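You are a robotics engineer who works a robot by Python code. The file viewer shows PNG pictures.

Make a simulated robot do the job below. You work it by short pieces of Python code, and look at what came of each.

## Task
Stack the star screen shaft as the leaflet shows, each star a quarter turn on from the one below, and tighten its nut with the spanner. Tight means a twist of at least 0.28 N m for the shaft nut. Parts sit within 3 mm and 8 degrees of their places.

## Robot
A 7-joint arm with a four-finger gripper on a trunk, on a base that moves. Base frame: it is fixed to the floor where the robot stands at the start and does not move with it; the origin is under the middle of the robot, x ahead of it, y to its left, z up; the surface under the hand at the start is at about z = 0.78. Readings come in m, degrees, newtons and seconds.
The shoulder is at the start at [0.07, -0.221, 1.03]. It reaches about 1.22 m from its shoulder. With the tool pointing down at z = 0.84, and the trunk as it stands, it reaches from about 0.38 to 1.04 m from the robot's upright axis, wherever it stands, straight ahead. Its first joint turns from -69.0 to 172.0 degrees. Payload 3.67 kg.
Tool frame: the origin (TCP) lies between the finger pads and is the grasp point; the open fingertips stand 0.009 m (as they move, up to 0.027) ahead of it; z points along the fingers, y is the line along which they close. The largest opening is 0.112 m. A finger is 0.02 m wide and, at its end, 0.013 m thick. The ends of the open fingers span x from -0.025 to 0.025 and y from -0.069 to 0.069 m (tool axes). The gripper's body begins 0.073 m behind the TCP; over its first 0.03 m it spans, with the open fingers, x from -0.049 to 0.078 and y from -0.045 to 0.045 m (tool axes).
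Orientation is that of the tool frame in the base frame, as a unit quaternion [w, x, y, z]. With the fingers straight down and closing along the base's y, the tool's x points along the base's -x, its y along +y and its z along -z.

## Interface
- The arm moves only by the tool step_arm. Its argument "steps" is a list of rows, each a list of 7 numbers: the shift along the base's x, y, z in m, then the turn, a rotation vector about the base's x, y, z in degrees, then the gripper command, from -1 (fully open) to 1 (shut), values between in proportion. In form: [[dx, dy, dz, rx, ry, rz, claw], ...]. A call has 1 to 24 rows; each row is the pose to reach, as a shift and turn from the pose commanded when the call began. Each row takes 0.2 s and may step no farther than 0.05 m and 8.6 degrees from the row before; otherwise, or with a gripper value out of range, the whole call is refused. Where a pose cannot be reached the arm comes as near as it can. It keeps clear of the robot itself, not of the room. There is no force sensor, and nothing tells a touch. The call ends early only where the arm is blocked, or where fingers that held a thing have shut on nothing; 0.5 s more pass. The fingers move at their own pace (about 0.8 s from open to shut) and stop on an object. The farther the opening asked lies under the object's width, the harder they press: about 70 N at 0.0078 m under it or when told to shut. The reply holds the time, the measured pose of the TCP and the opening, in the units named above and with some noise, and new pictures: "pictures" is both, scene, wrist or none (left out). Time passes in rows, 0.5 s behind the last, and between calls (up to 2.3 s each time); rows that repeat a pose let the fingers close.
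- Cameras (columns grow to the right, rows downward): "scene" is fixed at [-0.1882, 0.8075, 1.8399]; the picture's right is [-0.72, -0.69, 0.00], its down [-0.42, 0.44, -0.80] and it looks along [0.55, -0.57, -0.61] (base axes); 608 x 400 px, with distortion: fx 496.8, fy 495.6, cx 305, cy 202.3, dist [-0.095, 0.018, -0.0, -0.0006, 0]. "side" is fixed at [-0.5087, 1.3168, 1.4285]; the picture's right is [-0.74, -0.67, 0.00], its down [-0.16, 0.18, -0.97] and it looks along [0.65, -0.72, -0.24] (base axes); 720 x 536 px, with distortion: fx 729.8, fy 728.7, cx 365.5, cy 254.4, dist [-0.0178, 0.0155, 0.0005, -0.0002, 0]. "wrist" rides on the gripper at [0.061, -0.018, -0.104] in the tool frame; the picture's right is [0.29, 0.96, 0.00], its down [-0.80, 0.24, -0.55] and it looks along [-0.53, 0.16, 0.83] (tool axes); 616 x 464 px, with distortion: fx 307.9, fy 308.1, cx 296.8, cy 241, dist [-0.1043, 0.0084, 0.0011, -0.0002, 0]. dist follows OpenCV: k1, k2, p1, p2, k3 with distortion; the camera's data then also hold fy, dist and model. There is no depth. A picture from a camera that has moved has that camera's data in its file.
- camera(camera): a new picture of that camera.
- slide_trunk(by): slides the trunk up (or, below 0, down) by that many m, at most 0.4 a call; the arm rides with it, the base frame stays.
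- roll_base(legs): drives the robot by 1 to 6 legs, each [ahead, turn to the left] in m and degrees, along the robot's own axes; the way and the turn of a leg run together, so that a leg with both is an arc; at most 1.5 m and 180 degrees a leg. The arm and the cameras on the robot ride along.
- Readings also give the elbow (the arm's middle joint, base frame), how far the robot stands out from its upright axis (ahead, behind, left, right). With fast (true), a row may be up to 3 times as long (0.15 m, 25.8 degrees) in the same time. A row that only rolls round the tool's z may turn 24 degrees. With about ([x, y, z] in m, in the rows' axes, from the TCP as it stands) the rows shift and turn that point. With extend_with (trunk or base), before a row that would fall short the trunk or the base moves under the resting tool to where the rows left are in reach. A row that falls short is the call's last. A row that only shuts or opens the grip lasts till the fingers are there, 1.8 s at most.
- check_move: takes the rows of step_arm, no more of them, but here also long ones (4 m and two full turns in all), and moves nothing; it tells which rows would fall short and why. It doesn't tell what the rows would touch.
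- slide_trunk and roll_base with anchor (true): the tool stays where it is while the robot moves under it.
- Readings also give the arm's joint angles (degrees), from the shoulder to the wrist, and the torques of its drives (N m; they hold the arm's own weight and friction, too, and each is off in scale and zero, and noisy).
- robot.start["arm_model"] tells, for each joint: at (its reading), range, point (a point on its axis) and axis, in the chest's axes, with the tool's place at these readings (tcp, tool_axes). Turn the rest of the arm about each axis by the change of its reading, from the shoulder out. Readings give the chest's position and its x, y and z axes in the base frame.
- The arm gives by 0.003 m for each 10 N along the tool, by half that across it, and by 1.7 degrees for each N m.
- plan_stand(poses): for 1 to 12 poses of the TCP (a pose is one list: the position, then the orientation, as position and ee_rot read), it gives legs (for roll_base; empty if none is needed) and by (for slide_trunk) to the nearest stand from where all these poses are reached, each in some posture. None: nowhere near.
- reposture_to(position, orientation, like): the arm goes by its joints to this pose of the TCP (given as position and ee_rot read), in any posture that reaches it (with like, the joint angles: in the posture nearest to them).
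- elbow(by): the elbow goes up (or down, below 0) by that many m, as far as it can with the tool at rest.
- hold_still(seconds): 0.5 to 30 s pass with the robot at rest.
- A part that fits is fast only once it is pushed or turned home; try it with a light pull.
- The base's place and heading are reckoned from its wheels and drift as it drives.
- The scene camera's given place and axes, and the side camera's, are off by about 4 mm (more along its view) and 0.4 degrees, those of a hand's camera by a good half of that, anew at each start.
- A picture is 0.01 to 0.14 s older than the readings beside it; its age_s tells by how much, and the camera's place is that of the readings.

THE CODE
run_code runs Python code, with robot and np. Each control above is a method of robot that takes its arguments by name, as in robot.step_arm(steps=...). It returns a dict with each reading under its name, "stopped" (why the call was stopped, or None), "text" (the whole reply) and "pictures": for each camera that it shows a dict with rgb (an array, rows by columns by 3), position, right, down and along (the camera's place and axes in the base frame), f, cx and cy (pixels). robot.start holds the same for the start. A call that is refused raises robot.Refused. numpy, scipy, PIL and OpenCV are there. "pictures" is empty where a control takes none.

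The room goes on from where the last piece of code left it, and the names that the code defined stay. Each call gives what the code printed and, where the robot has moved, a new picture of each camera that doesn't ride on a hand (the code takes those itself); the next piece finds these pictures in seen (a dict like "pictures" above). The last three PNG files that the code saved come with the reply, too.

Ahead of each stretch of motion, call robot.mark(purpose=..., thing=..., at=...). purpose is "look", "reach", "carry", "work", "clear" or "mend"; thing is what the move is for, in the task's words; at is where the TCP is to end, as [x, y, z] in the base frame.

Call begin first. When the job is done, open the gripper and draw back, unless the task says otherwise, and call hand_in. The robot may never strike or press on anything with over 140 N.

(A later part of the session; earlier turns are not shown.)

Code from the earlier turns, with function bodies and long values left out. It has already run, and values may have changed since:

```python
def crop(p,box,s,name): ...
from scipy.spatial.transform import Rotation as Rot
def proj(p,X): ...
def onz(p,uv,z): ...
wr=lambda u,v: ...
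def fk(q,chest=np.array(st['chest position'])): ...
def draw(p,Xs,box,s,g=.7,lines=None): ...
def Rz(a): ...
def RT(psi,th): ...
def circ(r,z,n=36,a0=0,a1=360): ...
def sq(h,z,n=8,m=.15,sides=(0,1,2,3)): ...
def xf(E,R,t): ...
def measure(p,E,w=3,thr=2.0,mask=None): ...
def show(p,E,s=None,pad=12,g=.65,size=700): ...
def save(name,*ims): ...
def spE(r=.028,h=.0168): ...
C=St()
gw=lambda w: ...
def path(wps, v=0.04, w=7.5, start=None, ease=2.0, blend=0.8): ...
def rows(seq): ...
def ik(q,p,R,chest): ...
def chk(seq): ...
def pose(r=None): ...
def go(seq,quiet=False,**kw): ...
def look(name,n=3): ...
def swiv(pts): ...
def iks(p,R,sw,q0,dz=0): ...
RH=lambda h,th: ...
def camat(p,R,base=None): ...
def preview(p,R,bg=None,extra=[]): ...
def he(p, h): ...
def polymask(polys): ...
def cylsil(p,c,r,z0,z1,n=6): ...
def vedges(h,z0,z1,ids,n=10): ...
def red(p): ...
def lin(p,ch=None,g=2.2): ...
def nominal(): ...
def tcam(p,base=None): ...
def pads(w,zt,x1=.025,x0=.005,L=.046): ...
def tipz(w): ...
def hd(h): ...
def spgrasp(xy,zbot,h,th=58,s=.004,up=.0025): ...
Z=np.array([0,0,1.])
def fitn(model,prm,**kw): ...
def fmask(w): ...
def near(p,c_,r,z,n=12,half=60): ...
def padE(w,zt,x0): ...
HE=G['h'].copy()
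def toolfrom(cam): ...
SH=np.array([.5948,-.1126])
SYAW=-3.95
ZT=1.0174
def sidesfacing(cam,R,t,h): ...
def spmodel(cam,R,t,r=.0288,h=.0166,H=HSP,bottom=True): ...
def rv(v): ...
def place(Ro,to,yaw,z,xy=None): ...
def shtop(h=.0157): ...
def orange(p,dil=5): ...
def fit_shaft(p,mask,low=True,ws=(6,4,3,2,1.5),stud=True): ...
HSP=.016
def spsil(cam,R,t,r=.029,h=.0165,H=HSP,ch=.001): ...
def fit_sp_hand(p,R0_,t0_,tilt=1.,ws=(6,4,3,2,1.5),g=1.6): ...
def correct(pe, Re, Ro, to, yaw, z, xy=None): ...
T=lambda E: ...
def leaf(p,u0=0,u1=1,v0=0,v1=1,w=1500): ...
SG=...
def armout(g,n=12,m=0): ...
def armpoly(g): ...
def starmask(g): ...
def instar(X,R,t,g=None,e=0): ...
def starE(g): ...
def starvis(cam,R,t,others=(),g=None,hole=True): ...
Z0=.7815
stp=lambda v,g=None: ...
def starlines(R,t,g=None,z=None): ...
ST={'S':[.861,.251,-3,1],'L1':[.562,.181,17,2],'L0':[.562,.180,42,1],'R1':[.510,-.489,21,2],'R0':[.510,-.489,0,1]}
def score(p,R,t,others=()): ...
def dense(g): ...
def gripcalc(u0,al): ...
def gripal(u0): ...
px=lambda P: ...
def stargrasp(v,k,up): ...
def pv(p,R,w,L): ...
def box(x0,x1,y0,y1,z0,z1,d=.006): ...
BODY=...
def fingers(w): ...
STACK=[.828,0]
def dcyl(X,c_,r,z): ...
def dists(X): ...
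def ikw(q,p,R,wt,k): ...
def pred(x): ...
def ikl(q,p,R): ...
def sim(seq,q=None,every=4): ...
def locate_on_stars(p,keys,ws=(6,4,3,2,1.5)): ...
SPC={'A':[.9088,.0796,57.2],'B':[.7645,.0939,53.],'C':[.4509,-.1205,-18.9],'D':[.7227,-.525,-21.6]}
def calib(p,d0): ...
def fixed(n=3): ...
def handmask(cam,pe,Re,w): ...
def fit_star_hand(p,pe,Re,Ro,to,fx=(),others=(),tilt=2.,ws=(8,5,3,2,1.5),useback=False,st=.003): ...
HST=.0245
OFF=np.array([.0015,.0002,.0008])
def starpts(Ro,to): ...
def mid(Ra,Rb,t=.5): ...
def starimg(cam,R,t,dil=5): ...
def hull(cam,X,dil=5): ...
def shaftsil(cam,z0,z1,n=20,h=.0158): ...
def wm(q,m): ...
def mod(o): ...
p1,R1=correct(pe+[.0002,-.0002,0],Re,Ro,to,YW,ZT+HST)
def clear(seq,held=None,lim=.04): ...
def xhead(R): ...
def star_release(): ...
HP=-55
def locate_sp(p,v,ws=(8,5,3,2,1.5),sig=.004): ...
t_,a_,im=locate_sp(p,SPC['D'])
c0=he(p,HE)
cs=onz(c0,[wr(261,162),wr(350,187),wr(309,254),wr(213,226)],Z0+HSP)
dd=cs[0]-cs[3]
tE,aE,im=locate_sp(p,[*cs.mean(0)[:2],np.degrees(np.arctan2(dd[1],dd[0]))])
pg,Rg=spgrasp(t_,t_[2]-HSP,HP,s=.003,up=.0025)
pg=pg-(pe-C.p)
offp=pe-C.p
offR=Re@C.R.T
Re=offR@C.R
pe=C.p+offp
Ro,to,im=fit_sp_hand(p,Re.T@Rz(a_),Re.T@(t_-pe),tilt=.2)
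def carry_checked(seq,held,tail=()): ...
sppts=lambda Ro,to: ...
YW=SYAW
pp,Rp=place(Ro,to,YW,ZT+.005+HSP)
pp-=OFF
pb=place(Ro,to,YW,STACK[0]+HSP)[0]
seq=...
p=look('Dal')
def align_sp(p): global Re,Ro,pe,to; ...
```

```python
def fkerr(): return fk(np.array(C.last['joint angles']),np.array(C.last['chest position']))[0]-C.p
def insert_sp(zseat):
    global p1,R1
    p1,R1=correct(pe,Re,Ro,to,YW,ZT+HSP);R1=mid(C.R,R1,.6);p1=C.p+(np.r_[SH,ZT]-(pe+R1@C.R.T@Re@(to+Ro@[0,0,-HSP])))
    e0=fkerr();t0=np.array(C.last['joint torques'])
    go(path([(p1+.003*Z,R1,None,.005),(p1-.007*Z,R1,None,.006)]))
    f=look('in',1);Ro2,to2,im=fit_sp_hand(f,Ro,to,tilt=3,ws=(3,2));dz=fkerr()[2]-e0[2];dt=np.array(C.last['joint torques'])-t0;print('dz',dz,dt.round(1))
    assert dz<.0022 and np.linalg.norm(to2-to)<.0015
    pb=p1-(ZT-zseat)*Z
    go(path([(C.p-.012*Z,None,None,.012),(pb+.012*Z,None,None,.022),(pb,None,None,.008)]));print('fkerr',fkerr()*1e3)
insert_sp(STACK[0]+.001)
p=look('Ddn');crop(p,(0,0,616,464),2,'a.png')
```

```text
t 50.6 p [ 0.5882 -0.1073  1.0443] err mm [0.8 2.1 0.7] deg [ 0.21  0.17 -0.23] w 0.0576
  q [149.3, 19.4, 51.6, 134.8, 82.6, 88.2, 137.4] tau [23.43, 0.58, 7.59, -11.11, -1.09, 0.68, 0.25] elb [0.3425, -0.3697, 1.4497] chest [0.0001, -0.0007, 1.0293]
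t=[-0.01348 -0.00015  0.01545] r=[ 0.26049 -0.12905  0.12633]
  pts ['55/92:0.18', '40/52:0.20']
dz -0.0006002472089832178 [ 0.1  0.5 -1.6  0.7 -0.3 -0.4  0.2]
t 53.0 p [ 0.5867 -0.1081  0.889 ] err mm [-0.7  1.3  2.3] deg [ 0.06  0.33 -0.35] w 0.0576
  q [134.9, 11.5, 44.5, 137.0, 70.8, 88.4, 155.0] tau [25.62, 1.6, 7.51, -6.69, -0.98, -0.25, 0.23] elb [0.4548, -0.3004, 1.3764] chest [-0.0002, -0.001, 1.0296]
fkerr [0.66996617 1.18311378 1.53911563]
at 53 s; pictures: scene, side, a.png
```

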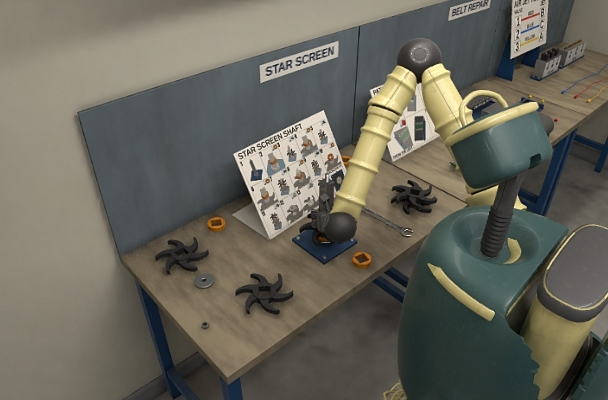

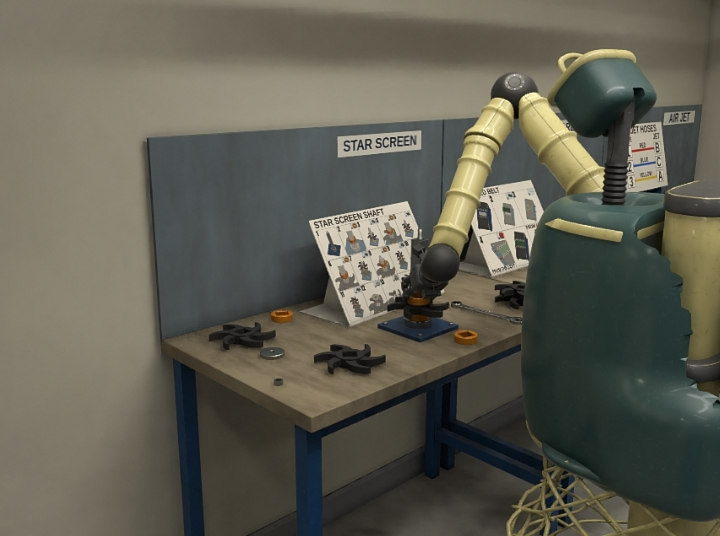

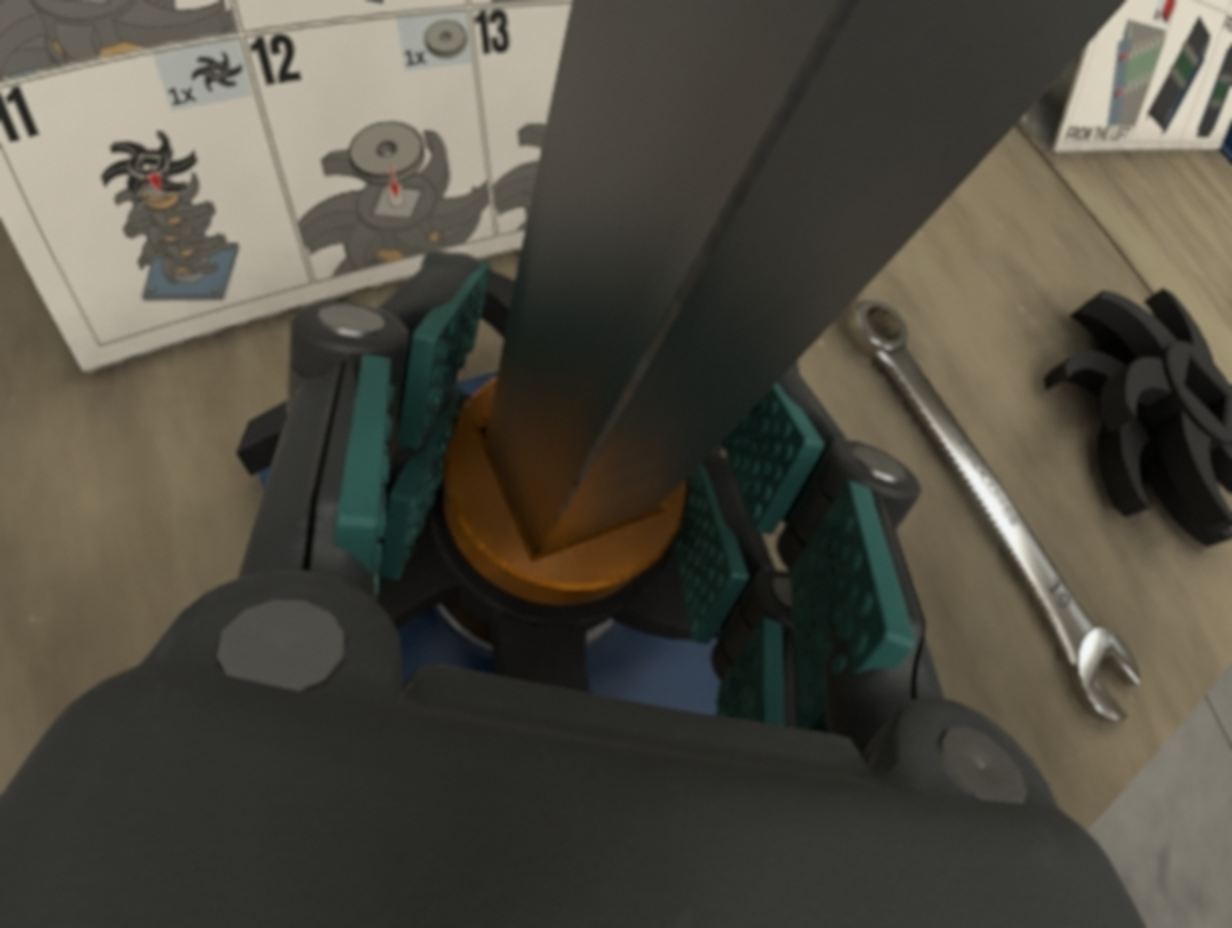

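```python
def sp_release(back=.065,up=.035):
    s=[(C.p+.001*Z,C.R,gw(.066)),(C.p+.003*Z,C.R,gw(.072))]
    return s,[(C.p-back*hd(xhead(C.R))+up*Z,None,gw(.072),.025)]
for KK in (-2,-3):
    pg,Rg,hx=stargrasp(ST['R1'],KK,0.);pg-=OFF;s,w0=sp_release()
    seq=s+path(w0+[((.485,-.11,.94),RT(-50,42),gw(.06)),((.47,-.25,.94),mid(RT(-50,42),Rg,.4),gw(.04)),(pg+.055*Z,Rg,gw(.028)),(pg+.028*Z,Rg,gw(.028),.02)],start=s[-1])
    print(KK,hx);clear(seq);q=sim(seq,every=6)
    Rs_,ts_=stp(ST['R1']);Ro_,to_=Rg.T@Rs_,Rg.T@(ts_-pg);pp,Rp=place(Ro_,to_,SYAW+90,ZT+.07)
    tail=[(pg,Rg,0),(pg+.2*Z,Rg,0),(pp,Rp,0),(pp-.195*Z,Rp,0)];q=sim(path(tail,start=seq[-1]),q,every=6);clear([tail[-1]]*2)
    print(robot.check_move(steps=rows(seq[1::2]+tail))['text'])
```

```text
-2 -75.22645386745404
23 {('body', 'shaft'): (0.0197, 1), ('body', 'stack'): (0.0376, 0), ('fing', 'shaft'): (0.0087, 0), ('fing', 'stack'): (0.0046, 0), ('fing', 'R1'): (0.0087, 22), ('fing', 'R0'): (0.0322, 22)}
5 [ 0.533 -0.076  0.922] [138.  10.  52. 140.  81.  91. 157.] elb [ 0.43 -0.28  1.4 ] sw 37 d_shaft 0.166
11 [ 0.472 -0.237  0.939] [145.  50.  49. 145.  97.  84. 142.] elb [ 0.29 -0.6   1.31] sw 62 d_shaft 0.204
17 [ 0.482 -0.464  0.907] [154.  93.  41. 131.  98. 101. 110.] elb [ 0.09 -0.74  1.02] sw 99 d_shaft 0.221
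22 [ 0.488 -0.569  0.864] [153. 102.  41. 118.  98. 106.  99.] elb [ 0.06 -0.73  0.94] sw 107 d_shaft 0.429
5 [ 0.488 -0.569  1.008] [119.  93.  85. 114. 111. 111. 102.] elb [ 0.08 -0.74  1.03] sw 106 d_shaft 0.507
11 [ 0.566 -0.382  1.063] [100.  71. 108. 113. 117. 113.  95.] elb [ 0.27 -0.7   1.08] sw 104 d_shaft 0.379
17 [ 0.653 -0.175  1.086] [103.  45. 104. 103. 116. 113.  77.] elb [ 0.45 -0.56  1.13] sw 99 d_shaft 0.270
23 [ 0.658 -0.164  0.899] [ 91.  47.  98. 110. 104. 102.  74.] elb [ 0.45 -0.58  1.04] sw 95 d_shaft 0.137
2 {('body', 'shaft'): (0.0, 0), ('fing', 'shaft'): (0.0, 0), ('fing', 'stack'): (0.0077, 0)}
would fall short: row 6, 7 (row 6: joint 4 at its end (1 is at the shoulder); short by 0.068 m and 11.0 degrees; another posture of the arm reaches the last pose; with extend_with the robot looks for a place from which the rows are in reach)
-3 -135.22645386745404
24 {('body', 'shaft'): (0.0197, 1), ('body', 'stack'): (0.0376, 0), ('fing', 'shaft'): (0.0087, 0), ('fing', 'stack'): (0.0046, 0), ('fing', 'R1'): (0.0088, 23), ('fing', 'R0'): (0.0324, 23)}
5 [ 0.532 -0.076  0.923] [138.  10.  52. 140.  81.  91. 157.] elb [ 0.43 -0.28  1.4 ] sw 37 d_shaft 0.166
11 [ 0.475 -0.201  0.94 ] [144.  39.  51. 144.  98.  85. 163.] elb [ 0.34 -0.52  1.36] sw 54 d_shaft 0.198
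17 [ 0.449 -0.387  0.914] [157.  85.  37. 142.  95.  96. 166.] elb [ 0.12 -0.74  1.08] sw 91 d_shaft 0.198
23 [ 0.43  -0.512  0.864] [155. 114.  48. 134.  90. 109. 164.] elb [ 0.01 -0.71  0.85] sw 119 d_shaft 0.355
5 [ 0.43  -0.512  1.006] [139. 101.  74. 129. 107. 109. 169.] elb [ 0.04 -0.74  0.98] sw 114 d_shaft 0.472
11 [ 0.516 -0.334  1.068] [136.  75.  72. 125. 121.  96. 151.] elb [ 0.2  -0.71  1.15] sw 95 d_shaft 0.365
17 [ 0.582 -0.194  1.02 ] [125.  56.  73. 120. 121.  85. 130.] elb [ 0.33 -0.64  1.21] sw 81 d_shaft 0.226
21 [ 0.582 -0.194  0.899] [118.  58.  68. 124. 112.  76. 130.] elb [ 0.35 -0.64  1.16] sw 79 d_shaft 0.139
2 {('body', 'shaft'): (0.0, 0), ('fing', 'shaft'): (0.0, 0), ('fing', 'stack'): (0.0072, 0)}
would fall short: row 7, 8 (row 7: joint 4 at its end (1 is at the shoulder); short by 0.047 m and 12.0 degrees; another posture of the arm reaches the last pose; with extend_with the robot looks for a place from which the rows are in reach)
at 53 s; pictures: scene, side
```

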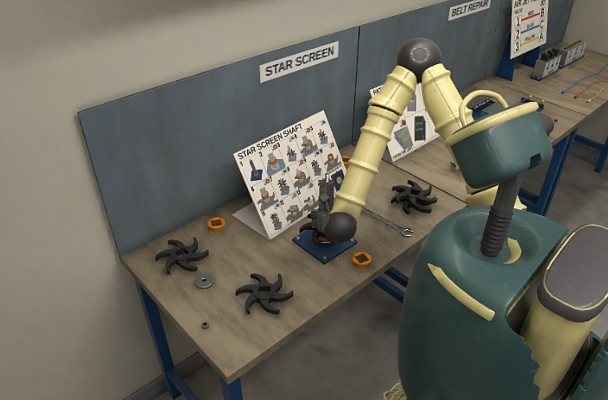

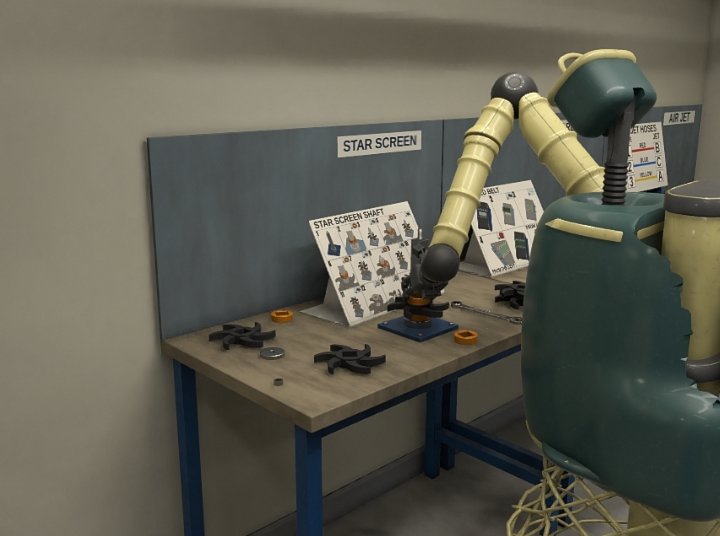

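```python
def fit_star_fixed(key,fx,others=()):
    v=ST[key];E0=starE(SG)[0];F=[lin(c_,None,1.4) for c_ in fx]
    for c_ in F: c_['mask']=handmask(c_,C.p,C.R,C.last['gripper_width'])
    Es=[]
    for c_ in F:
        k,bk=starvis(c_,*stp(v),others,hole=False);Es.append(E0[k&~bk])
    o=fitn(lambda o:[(c_,xf(E,*stp(list(o['v'])+[v[3]]))) for c_,E in zip(F,Es)],dict(v=(v[:3],[.003,.003,4])),ws=(2.5,2,1.5),thr=1.)
    return list(o['v'])+[v[3]]
fx=fixed();v=fit_star_fixed('L0',fx)
uv=proj(fx[0],stp(v)[1]).astype(int);save('a.png',*[draw(fx[0],starlines(*stp([v[0],v[1],v[2]+60*k,1]))[-1:],(uv[0]-35,uv[1]-30,uv[0]+35,uv[1]+30),7,.45) for k in range(3)])
for KK in (-2,-3):
    pg,Rg,hx=stargrasp(ST['L0'],KK,0.002);pg-=OFF;s,w0=sp_release()
    seq=s+path(w0+[((.535,.02,.95),mid(C.R,Rg,.45),gw(.05)),(pg+.06*Z,Rg,gw(.028)),(pg+.028*Z,Rg,gw(.028),.02)],start=s[-1])
    print(KK,hx);clear(seq);q=sim(seq,every=6)
    Rs_,ts_=stp(ST['L0']);Ro_,to_=Rg.T@Rs_,Rg.T@(ts_-pg);pp,Rp=place(Ro_,to_,SYAW+90,ZT+.07)
    tail=[(pg,Rg,0),(pg+.2*Z,Rg,0),(pp,Rp,0),(pp-.195*Z,Rp,0)];q=sim(path(tail,start=seq[-1]),q,every=6)
    print(robot.check_move(steps=rows(seq[1::2]+tail))['text'])
```

```text
v=[ 0.56293  0.17933 46.38945]
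  pts ['148/148:0.07', '96/103:0.13']
-2 -48.57122478887931
18 {('body', 'shaft'): (0.0197, 1), ('body', 'stack'): (0.0376, 0), ('fing', 'shaft'): (0.0087, 0), ('fing', 'stack'): (0.0046, 0), ('fing', 'L0'): (0.0103, 17), ('fing', 'table'): (0.029, 17)}
5 [ 0.539 -0.065  0.922] [138.   9.  53. 139.  80.  90. 156.] elb [ 0.44 -0.28  1.4 ] sw 37 d_shaft 0.166
11 [0.55  0.047 0.924] [127.  20.  67. 123. 105.  75. 140.] elb [ 0.48 -0.36  1.32] sw 56 d_shaft 0.185
17 [0.578 0.1   0.842] [111.  22.  70. 114. 113.  64. 131.] elb [ 0.54 -0.39  1.2 ] sw 67 d_shaft 0.067
5 [0.578 0.1   0.986] [119.  24.  77. 110. 124.  74. 128.] elb [ 0.5  -0.4   1.26] sw 69 d_shaft 0.060
11 [ 0.634 -0.088  1.072] [119.  39.  82. 105. 126.  95.  87.] elb [ 0.44 -0.52  1.23] sw 80 d_shaft 0.198
17 [ 0.657 -0.164  0.946] [111.  46.  79. 109. 115.  93.  70.] elb [ 0.43 -0.57  1.16] sw 81 d_shaft 0.166
19 [ 0.657 -0.164  0.901] [108.  47.  77. 110. 112.  90.  70.] elb [ 0.44 -0.57  1.14] sw 80 d_shaft 0.139
every row is in reach
-3 -108.5712247888793
21 {('body', 'shaft'): (0.0197, 1), ('body', 'stack'): (0.0376, 0), ('fing', 'shaft'): (0.0087, 0), ('fing', 'stack'): (0.0046, 0), ('fing', 'L0'): (0.0108, 20), ('fing', 'table'): (0.029, 20)}
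5 [ 0.538 -0.065  0.922] [137.   9.  53. 139.  81.  91. 158.] elb [ 0.44 -0.27  1.4 ] sw 37 d_shaft 0.166
11 [0.532 0.027 0.944] [146.   7.  54. 126. 113.  67. 168.] elb [ 0.38 -0.26  1.45] sw 31 d_shaft 0.227
17 [0.504 0.116 0.88 ] [152.  -3.  41. 125. 152.  26. 168.] elb [ 0.33 -0.17  1.48] sw 15 d_shaft 0.231
20 [0.501 0.125 0.842] [150.  -6.  39. 126. 155.  19. 168.] elb [ 0.35 -0.14  1.46] sw 14 d_shaft 0.218
5 [0.502 0.124 0.989] [158.   4.  45. 122. 159.  37. 166.] elb [ 0.29 -0.23  1.51] sw 19 d_shaft 0.217
11 [ 0.552 -0.074  1.065] [158.  31.  41. 121. 147.  59. 134.] elb [ 0.27 -0.47  1.44] sw 43 d_shaft 0.234
17 [ 0.582 -0.194  0.986] [152.  43.  35. 121. 135.  63. 115.] elb [ 0.28 -0.56  1.37] sw 53 d_shaft 0.198
20 [ 0.582 -0.194  0.901] [146.  42.  31. 124. 129.  54. 116.] elb [ 0.32 -0.55  1.35] sw 51 d_shaft 0.140
every row is in reach
at 53 s; pictures: scene, side, a.png
```

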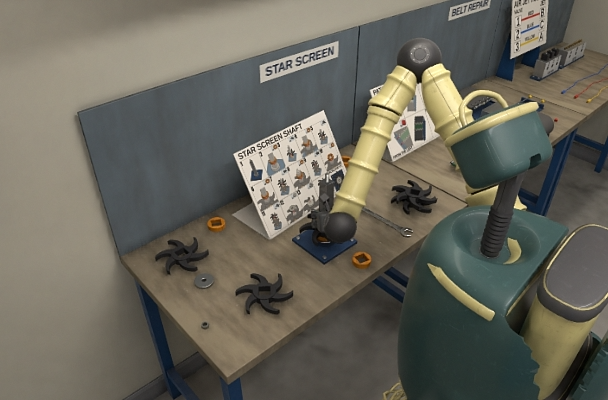

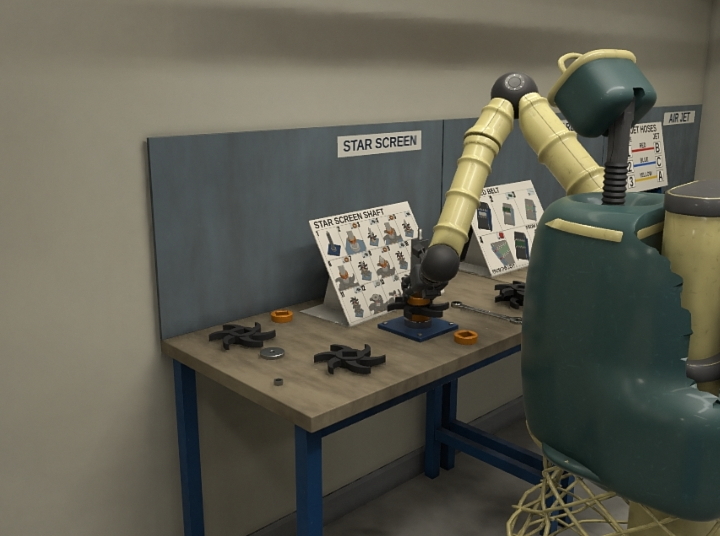

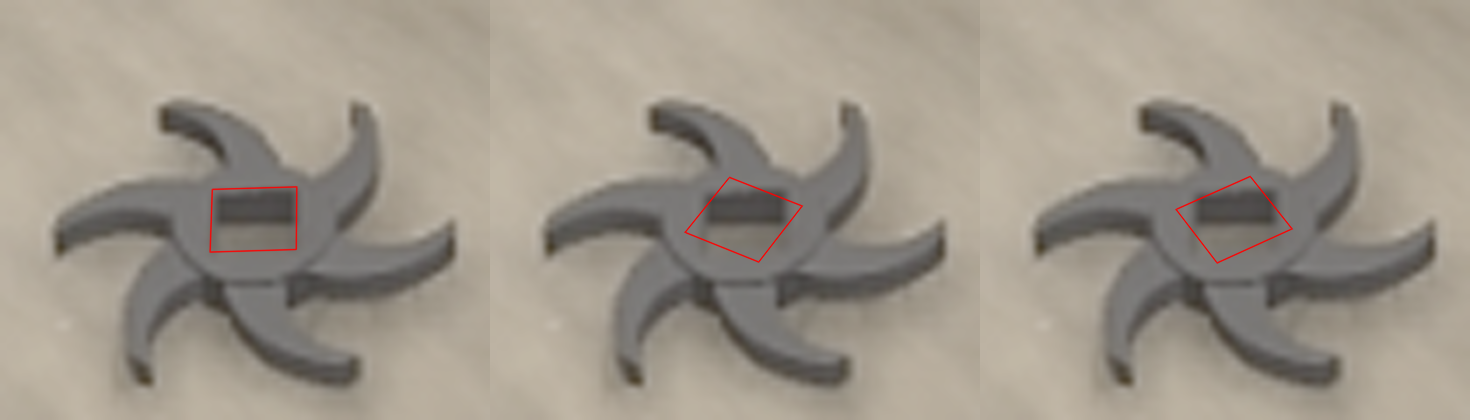

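```python
ST['L0']=v;KK=-3;STACK[:]=[.8525,1]
pg,Rg,hx=stargrasp(ST['L0'],KK,0.002);pg-=OFF;s,w0=sp_release()
seq=s+path(w0+[((.535,.02,.95),mid(C.R,Rg,.45),gw(.05)),(pg+.06*Z,Rg,gw(.028)),(pg+.028*Z,Rg,gw(.028),.02)],start=s[-1])
t=robot.check_move(steps=rows(seq+[(pg+[.003,.003,.014],Rg,0),(pg-[.003,.003,0],Rg,0)]))['text'];print(t);assert t.startswith('every')
robot.mark(purpose='reach',thing='star',at=pg.tolist())
go(seq);p=look('L0pre');pe,Re,im=locate_on_stars(p,['L0']);save('a.png',im);print(fkerr()*1e3)
sdp=fixed()[1];crop(sdp,(380,270,480,350),9,'b.png')
```

```text
every row is in reach
t 57.7 p [0.5022 0.126  0.8415] err mm [ 1.   0.7 -0.3] deg [ 0.1  -0.09 -0.11] w 0.0298
  q [148.8, -4.8, 39.8, 126.2, 149.2, 19.4, 173.3] tau [25.79, 13.8, 3.0, -9.48, 0.0, -0.72, 0.11] elb [0.3607, -0.1584, 1.4593] chest [0.0002, -0.0007, 1.0294]
e=[ 0.00074 -0.00017 -0.0017   0.00144  0.00076 -0.00018]
  pts ['87/144:0.14']
tool-cmd [ 1.49 -0.94  0.84] [ 0.04 -0.11 -0.1 ]  cam-cmd [ 2.43  0.46 -0.09]
[ 1.10137653 -0.52893497 -0.49579224]
at 58 s; pictures: scene, side, a.png, b.png
```

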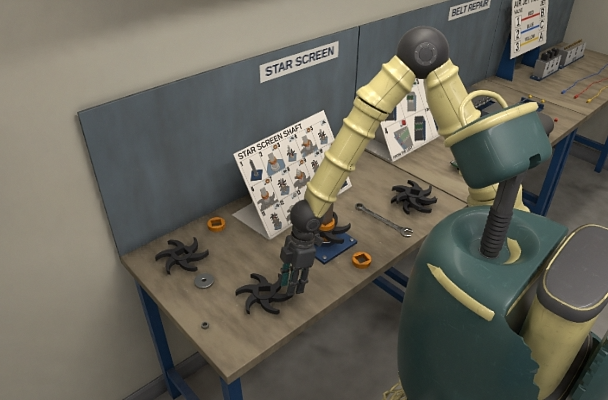

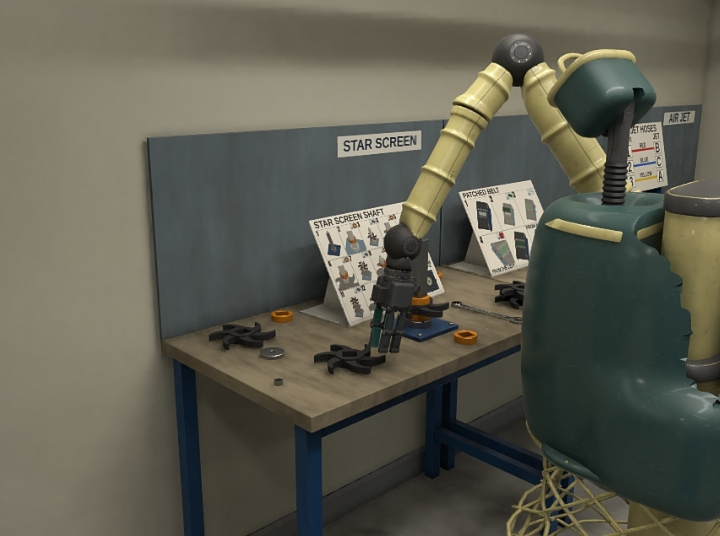

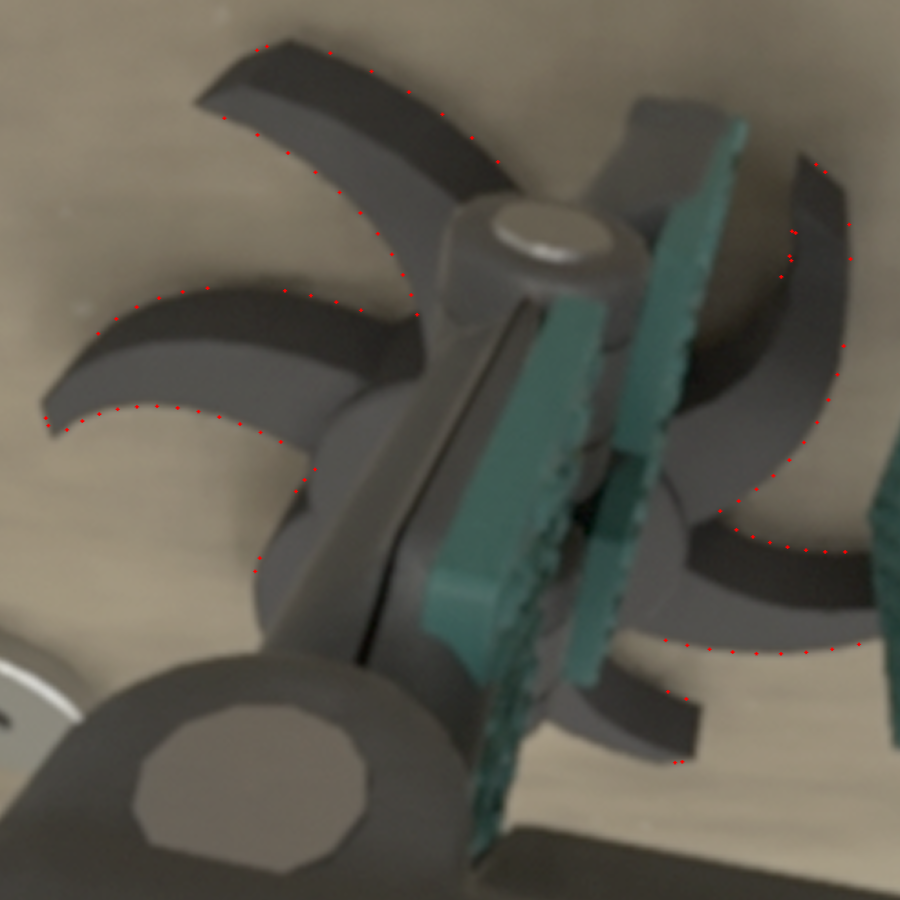

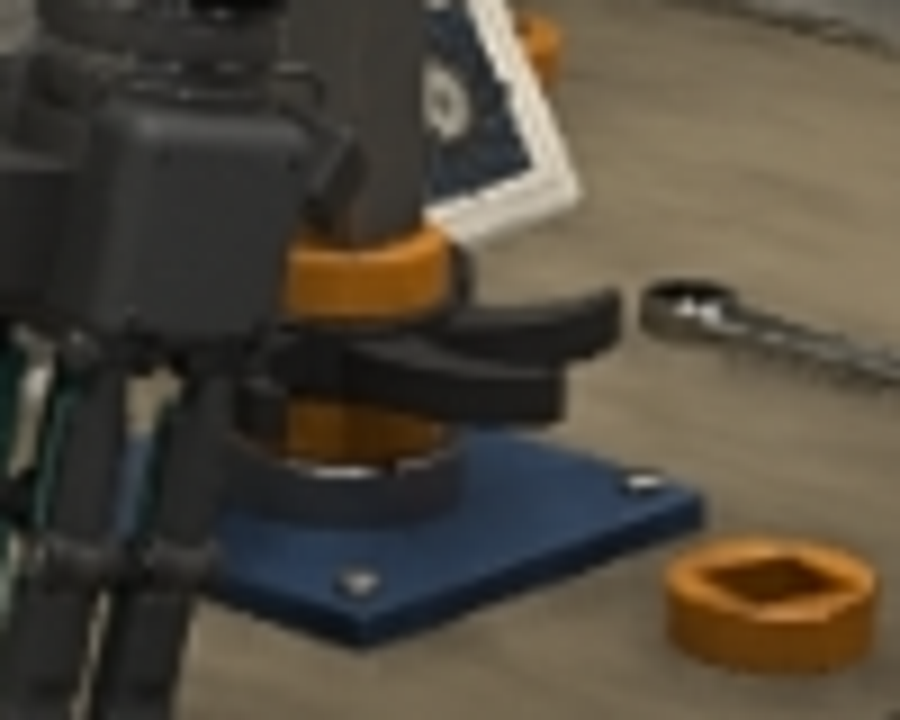

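```python
def grip_star(key,up,others=()):
    global Ro,to,pe,Re,p,fx
    offp=pe-C.p;offR=Re@C.R.T
    pg,Rg,hx=stargrasp(ST[key],KK,up);pq=pg-offp
    go(path([(pq+.021*Z,Rg,None,.01),(pq,Rg,None,.012)])+[(pq,Rg,1.)]);print('fkerr',fkerr()*1e3)
    p=look(key+'g');pe,Re=C.p+offp,offR@C.R;Rs_,ts_=stp(ST[key])
    fx=fixed();Ro,to,im2=fit_star_hand(p,pe,Re,Re.T@Rs_,Re.T@(ts_-pe),fx,[stp(ST[k]) for k in others],tilt=1);save('b.png',im2)
grip_star('L0',.0025)
```

```text
t 59.9 p [0.5015 0.1273 0.8139] err mm [ 0.3  0.9 -0.3] deg [ 0.06 -0.25 -0.03] w 0.0162
  q [147.1, -7.6, 38.4, 126.1, 148.9, 16.0, 173.5] tau [26.44, 14.33, 2.6, -9.15, 0.12, -0.61, 0.1] elb [0.3713, -0.1302, 1.4438] chest [0.0001, -0.0006, 1.0294]
fkerr [ 0.50144033  1.81726377 -0.5829529 ]
  pts ['65/138:0.18', '123/148:0.08', '79/104:0.16']
t=[-0.06824 -0.03779  0.02256] r=[ 0.00217 -0.0136  -0.0044 ] f=[-0.00133  0.00034  0.00105]
  pts ['65/137:0.18', '123/148:0.08', '77/102:0.13']
  change in hand mm [0.03 2.04 0.47] deg [ 0.06 -0.07  1.87]
at 60 s; pictures: scene, side, b.png
```

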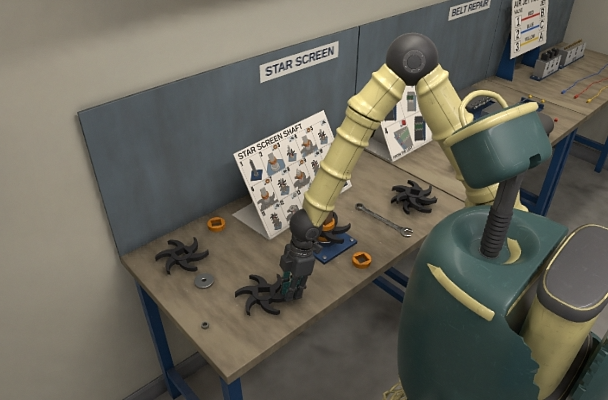

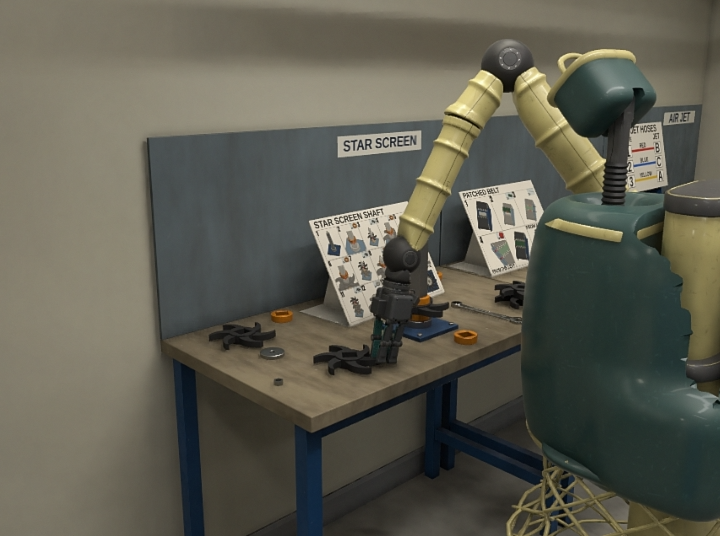

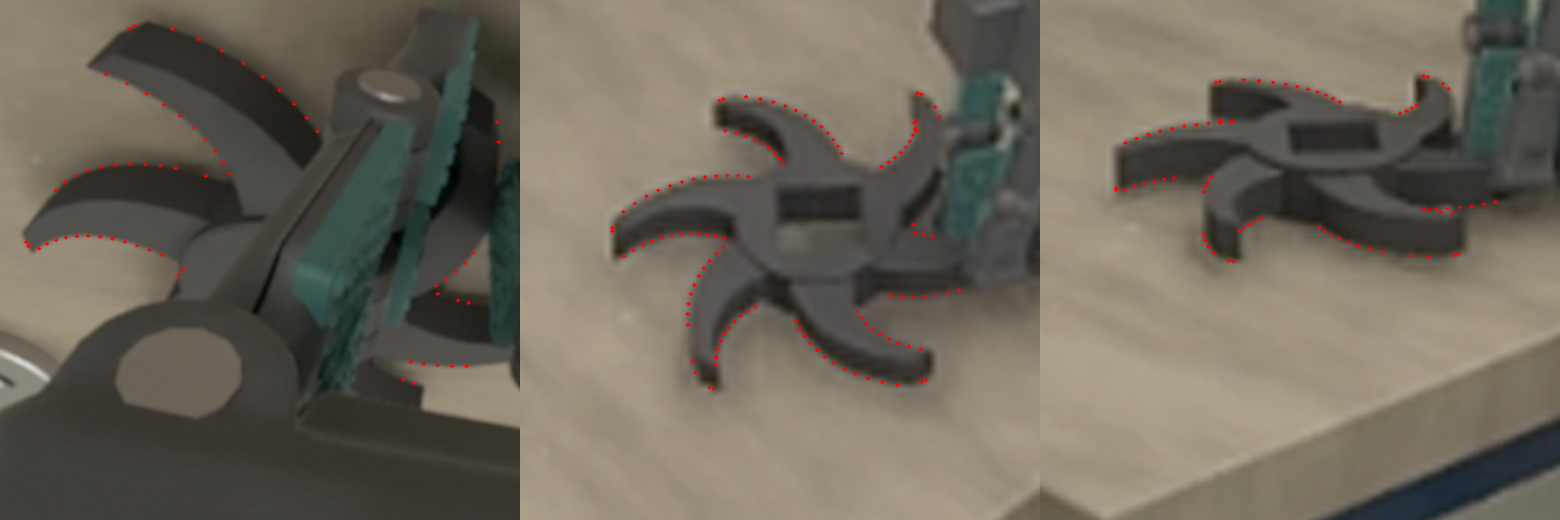

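```python
del ST['L0'];ONS=[(SYAW,.8525)];OFT=np.array([.0027,0,.001])
YW=SYAW+90;zseat=.8685
pp,Rp=place(Ro,to,YW,ZT+.005+HST);pp-=OFT;pb=place(Ro,to,YW,zseat+HST)[0]
seq=path([(C.p+.02*Z,None,None,.015),((.525,.04,1.05),mid(C.R,Rp,.5),None),(pp+[-.015,.09,.056],Rp,None),(pp+.046*Z,Rp,None,.03),(pp+.03*Z,Rp,None,.012),(pp,Rp,None,.015)])
carry_checked(seq,starpts(Ro,to),[(pb,Rp,C.g)])
robot.mark(purpose='carry',thing='star',at=pb.tolist())
go(seq);p=look('L0al');crop(p,(0,0,616,464),2,'c.png')
def align_star(p,zseat):
    global Ro,to,pe,Re
    fx=fixed();Ro,to,im2=fit_star_hand(p,C.p+OFT,C.R,Ro,to,fx,[(Rz(y),np.r_[SH,z]) for y,z in ONS],tilt=1,ws=(3,2,1.5));save('b.png',im2)
    m0=fmask(p['w'])|starimg(tcam(p),Ro,to);c0=he(p,HE);m1=m0|hull(c0,T(np.vstack([sq(.016,zseat,2,0),sq(.016,ZT,2,0)])));m2=m1.copy()
    for y,z in ONS: m2|=starimg(c0,Rz(y),np.r_[SH,z],7)
    q=lin(p,None,1.6);qb=lin(p,[-2,0,2],1.6);qr=lin(p,[1,0,0],1.6)
    nr=sidesfacing(c0,Rz(SYAW),np.r_[SH,0],.075);Eb=T(np.vstack([sq(.075,Z0 if i in nr else .7912,30,.03,sides=(i,)) for i in range(4)]))
    Es=[]
    for i,(y,z) in enumerate(ONS):
        k,bk=starvis(c0,Rz(y),np.r_[SH,z],[(Rz(y2),np.r_[SH,z2]) for y2,z2 in ONS if z2!=z],hole=False);Es.append(starE(SG)[0][k&~bk])
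    def mod(o):
        cm=lambda q,m:he(wm(q,m),HE+o['e'])
        out=[(cm(qb,m2),Eb),(cm(q,m0),shaftsil(c0,zseat+.005,1.01))]
        if 'C' in SPC: out+=[(cm(qr,m2),xf(spE(.0288,.0166),Rz(SPC['C'][2]),[*SPC['C'][:2],.7977]))]
        out+=[(cm(q,m1),np.vstack([xf(E,Rz(y+o['s%d'%i][3]),np.r_[SH,z]+o['s%d'%i][:3]) for i,((y,z),E) in enumerate(zip(ONS,Es))]))]
        return out
    o=fitn(mod,dict(e=(np.zeros(6),[.0012]*3+[.0015]*3),**{'s%d'%i:(np.zeros(4),[.0005,.0005,.0007,1.5]) for i in range(len(ONS))}),ws=(4,3,2,1.5),thr=1.)
    m=mod(o);pe,Re=toolfrom(m[0][0]);save('a.png',show(m[0][0],np.vstack([E[measure(c_,E,1.5,1.)[2]] for c_,E in m]),size=800))
    print('tool-cmd',((pe-C.p)*1e3).round(2),'cam',((toolfrom(c0)[0]-C.p)*1e3).round(2),'fk',(fkerr()*1e3).round(2))
    print('star bottom',(pe+Re@(to+Ro@[0,0,-HST])-[*SH,ZT])*1e3,Rot.from_matrix(Re@Ro@Rz(YW).T).as_rotvec(degrees=True))
align_star(p,zseat)
```

```text
20 {('fing', 'table'): (0.0042, 0), ('held', 'table'): (0.0013, 0), ('fing', 'shaft'): (0.0282, 12), ('held', 'shaft'): (0.0083, 19)}
every row is in reach
t 65.0 p [ 0.5795 -0.1922  1.0559] err mm [-0.   0.1  0.9] deg [-0.09  0.16 -0.  ] w 0.0162
  q [148.9, 48.3, 47.3, 118.2, 134.0, 74.6, 121.7] tau [26.94, -15.29, 13.28, -11.13, 0.59, -0.85, 0.03] elb [0.2808, -0.5921, 1.3306] chest [0.0001, 0.0005, 1.0305]
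  pts ['67/135:0.20', '115/137:0.13', '68/82:0.13']
t=[-0.06854 -0.03801  0.0228 ] r=[0.02713 0.02297 0.01876] f=[ 0.00193 -0.00043  0.00155]
  pts ['67/135:0.18', '117/137:0.13', '68/82:0.13']
  change in hand mm [ 0.4  -0.07 -0.17] deg [ 0.23 -0.02 -0.15]
e=[ 0.0004  -0.00122 -0.00135  0.00148 -0.00074  0.00143] s0=[-0.00015 -0.0004   0.00025 -0.85176]
  pts ['81/120:0.22', '11/40:0.07', '22/68:0.47', '107/155:0.18']
tool-cmd [ 2.16 -0.94  1.28] cam [1.29 0.84 1.3 ] fk [0.54 1.94 0.7 ]
star bottom [-0.36074223 -0.64332287  4.92378411] [-0.06506336  0.43885992 -0.37327156]
at 65 s; pictures: scene, side, c.png, b.png, a.png
```

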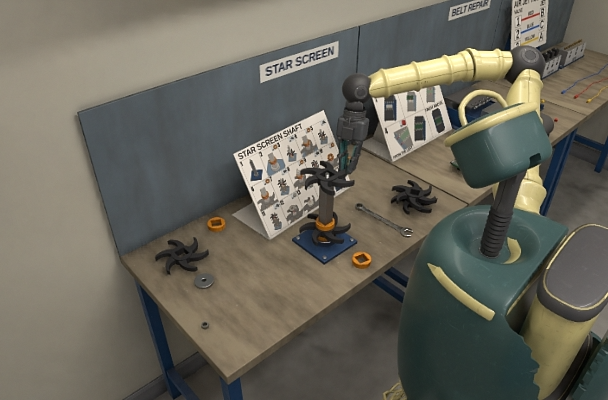

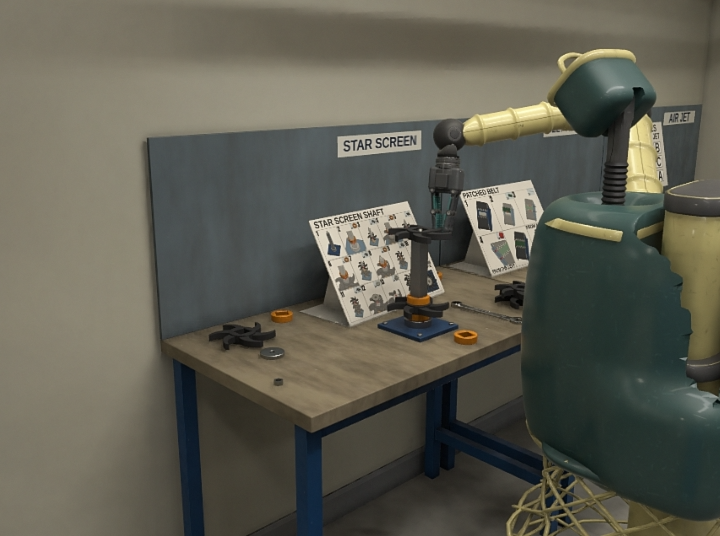

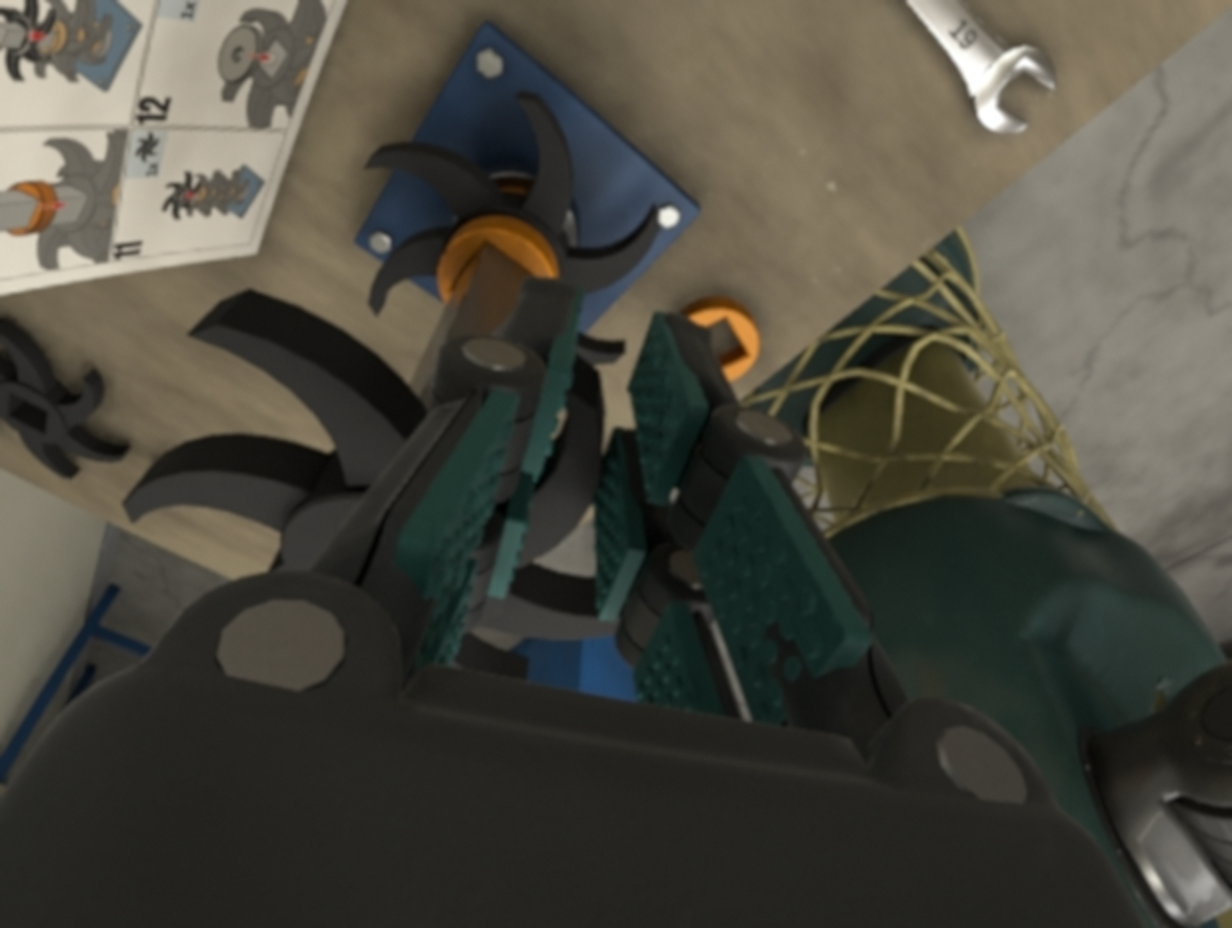

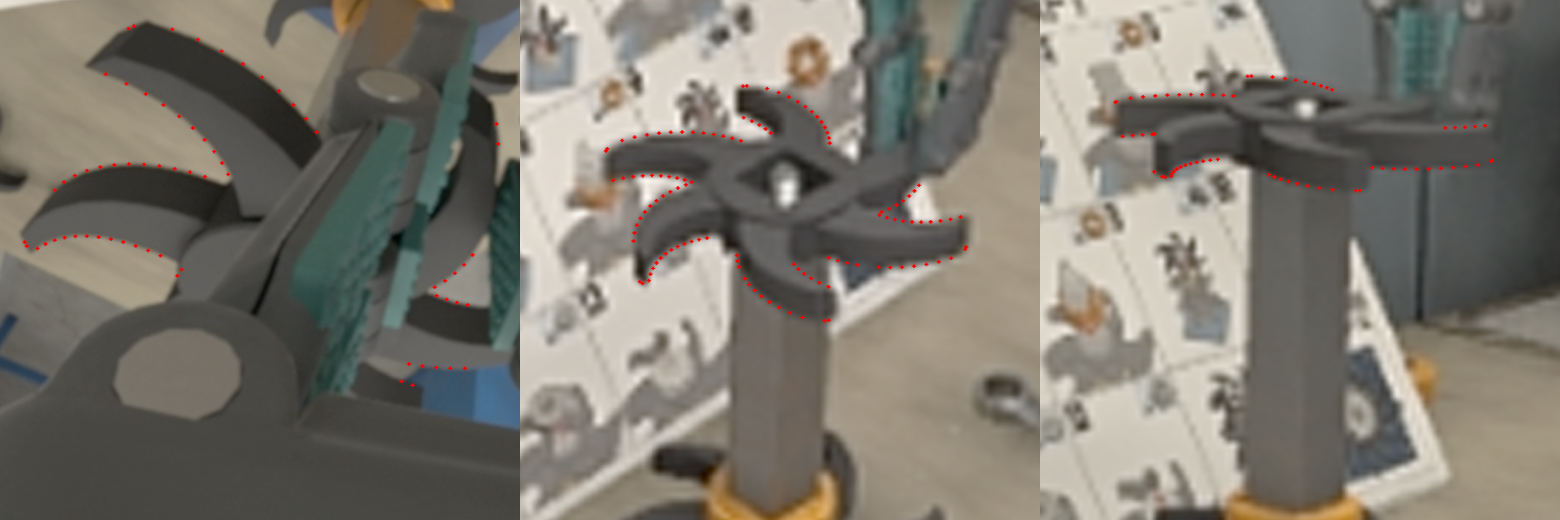

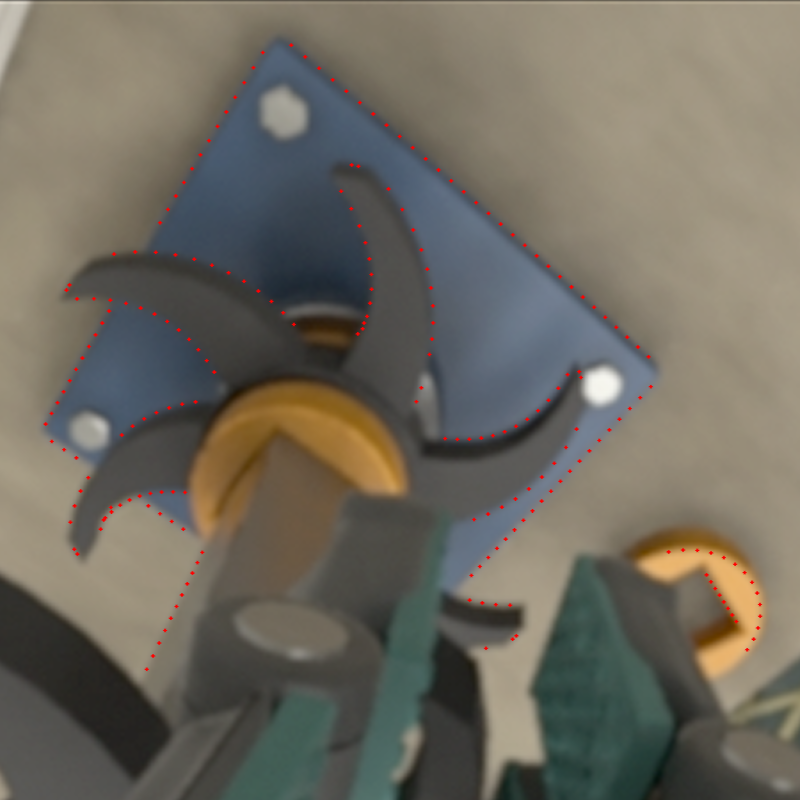

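```python
def insert_star(zseat):
    global p1,R1
    p1,R1=correct(pe,Re,Ro,to,YW,ZT+HST);R1=mid(C.R,R1,.7);p1=C.p+(np.r_[SH,ZT]-(pe+R1@C.R.T@Re@(to+Ro@[0,0,-HST])))
    e0=fkerr();t0=np.array(C.last['joint torques']);offp=pe-C.p
    go(path([(p1+.003*Z,R1,None,.005),(p1-.007*Z,R1,None,.006)]))
    f=look('in',2);Ro2,to2,im=fit_star_hand(f,C.p+offp,C.R,Ro,to,fixed(2),[(Rz(y),np.r_[SH,z]) for y,z in ONS],tilt=3,ws=(5,3,2));dz=fkerr()[2]-e0[2];dt=np.array(C.last['joint torques'])-t0;print('dz',dz,dt.round(1));save('b.png',im)
    assert dz<.0022 and np.linalg.norm(to2-to)<.0015 and abs(dt[5])<.8
    pb=p1-(ZT-zseat)*Z
    go(path(([(C.p-.02*Z,None,None,.012),(pb+.012*Z,None,None,.02)] if C.p[2]-pb[2]>.04 else [])+[(pb,None,None,.008)]));print('fkerr',fkerr()*1e3)
    f=look('dn',2);Ro2,to2,im=fit_star_hand(f,C.p+offp,C.R,Ro,to,fixed(2),[(Rz(y),np.r_[SH,z]) for y,z in ONS],tilt=3,ws=(5,3,2));save('c.png',im)
insert_star(zseat-.0003)
```

```text
t 66.2 p [ 0.5806 -0.1922  1.0488] err mm [ 0.5 -0.4  5.9] deg [ 1.25  0.04 -0.25] w 0.0162
  q [148.4, 49.0, 47.1, 118.7, 133.6, 73.2, 121.3] tau [19.42, -20.96, 11.0, -7.11, 0.22, -1.0, 0.07] elb [0.2818, -0.5958, 1.3231] chest [-0.0006, -0.0009, 1.0307]
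  pts ['67/135:0.20', '114/137:0.18', '63/83:0.26']
t=[-0.06852 -0.03802  0.02265] r=[-0.04764 -0.02004 -0.05614] f=[ 0.00103 -0.00159 -0.00451]
  pts ['67/135:0.20', '113/137:0.16', '62/82:0.26']
  change in hand mm [-0.03 -0.03  0.14] deg [-0.02 -0.31 -0.06]
dz 0.004639440681540874 [-7.5 -5.7 -2.3  4.  -0.4 -0.2  0. ]
Traceback (most recent call last):
  File "code55", line 12, in <module>
    insert_star(zseat-.0003)
    ~~~~~~~~~~~^^^^^^^^^^^^^
  File "code55", line 8, in insert_star
    assert dz<.0022 and np.linalg.norm(to2-to)<.0015 and abs(dt[5])<.8
           ^^^^^^^^^^^^^^^^^^^^^^^^^^^^^^^^^^^^^^^^^^^^^^^^^^^^^^^^^^^
AssertionError
at 66 s; pictures: scene, side, b.png
```

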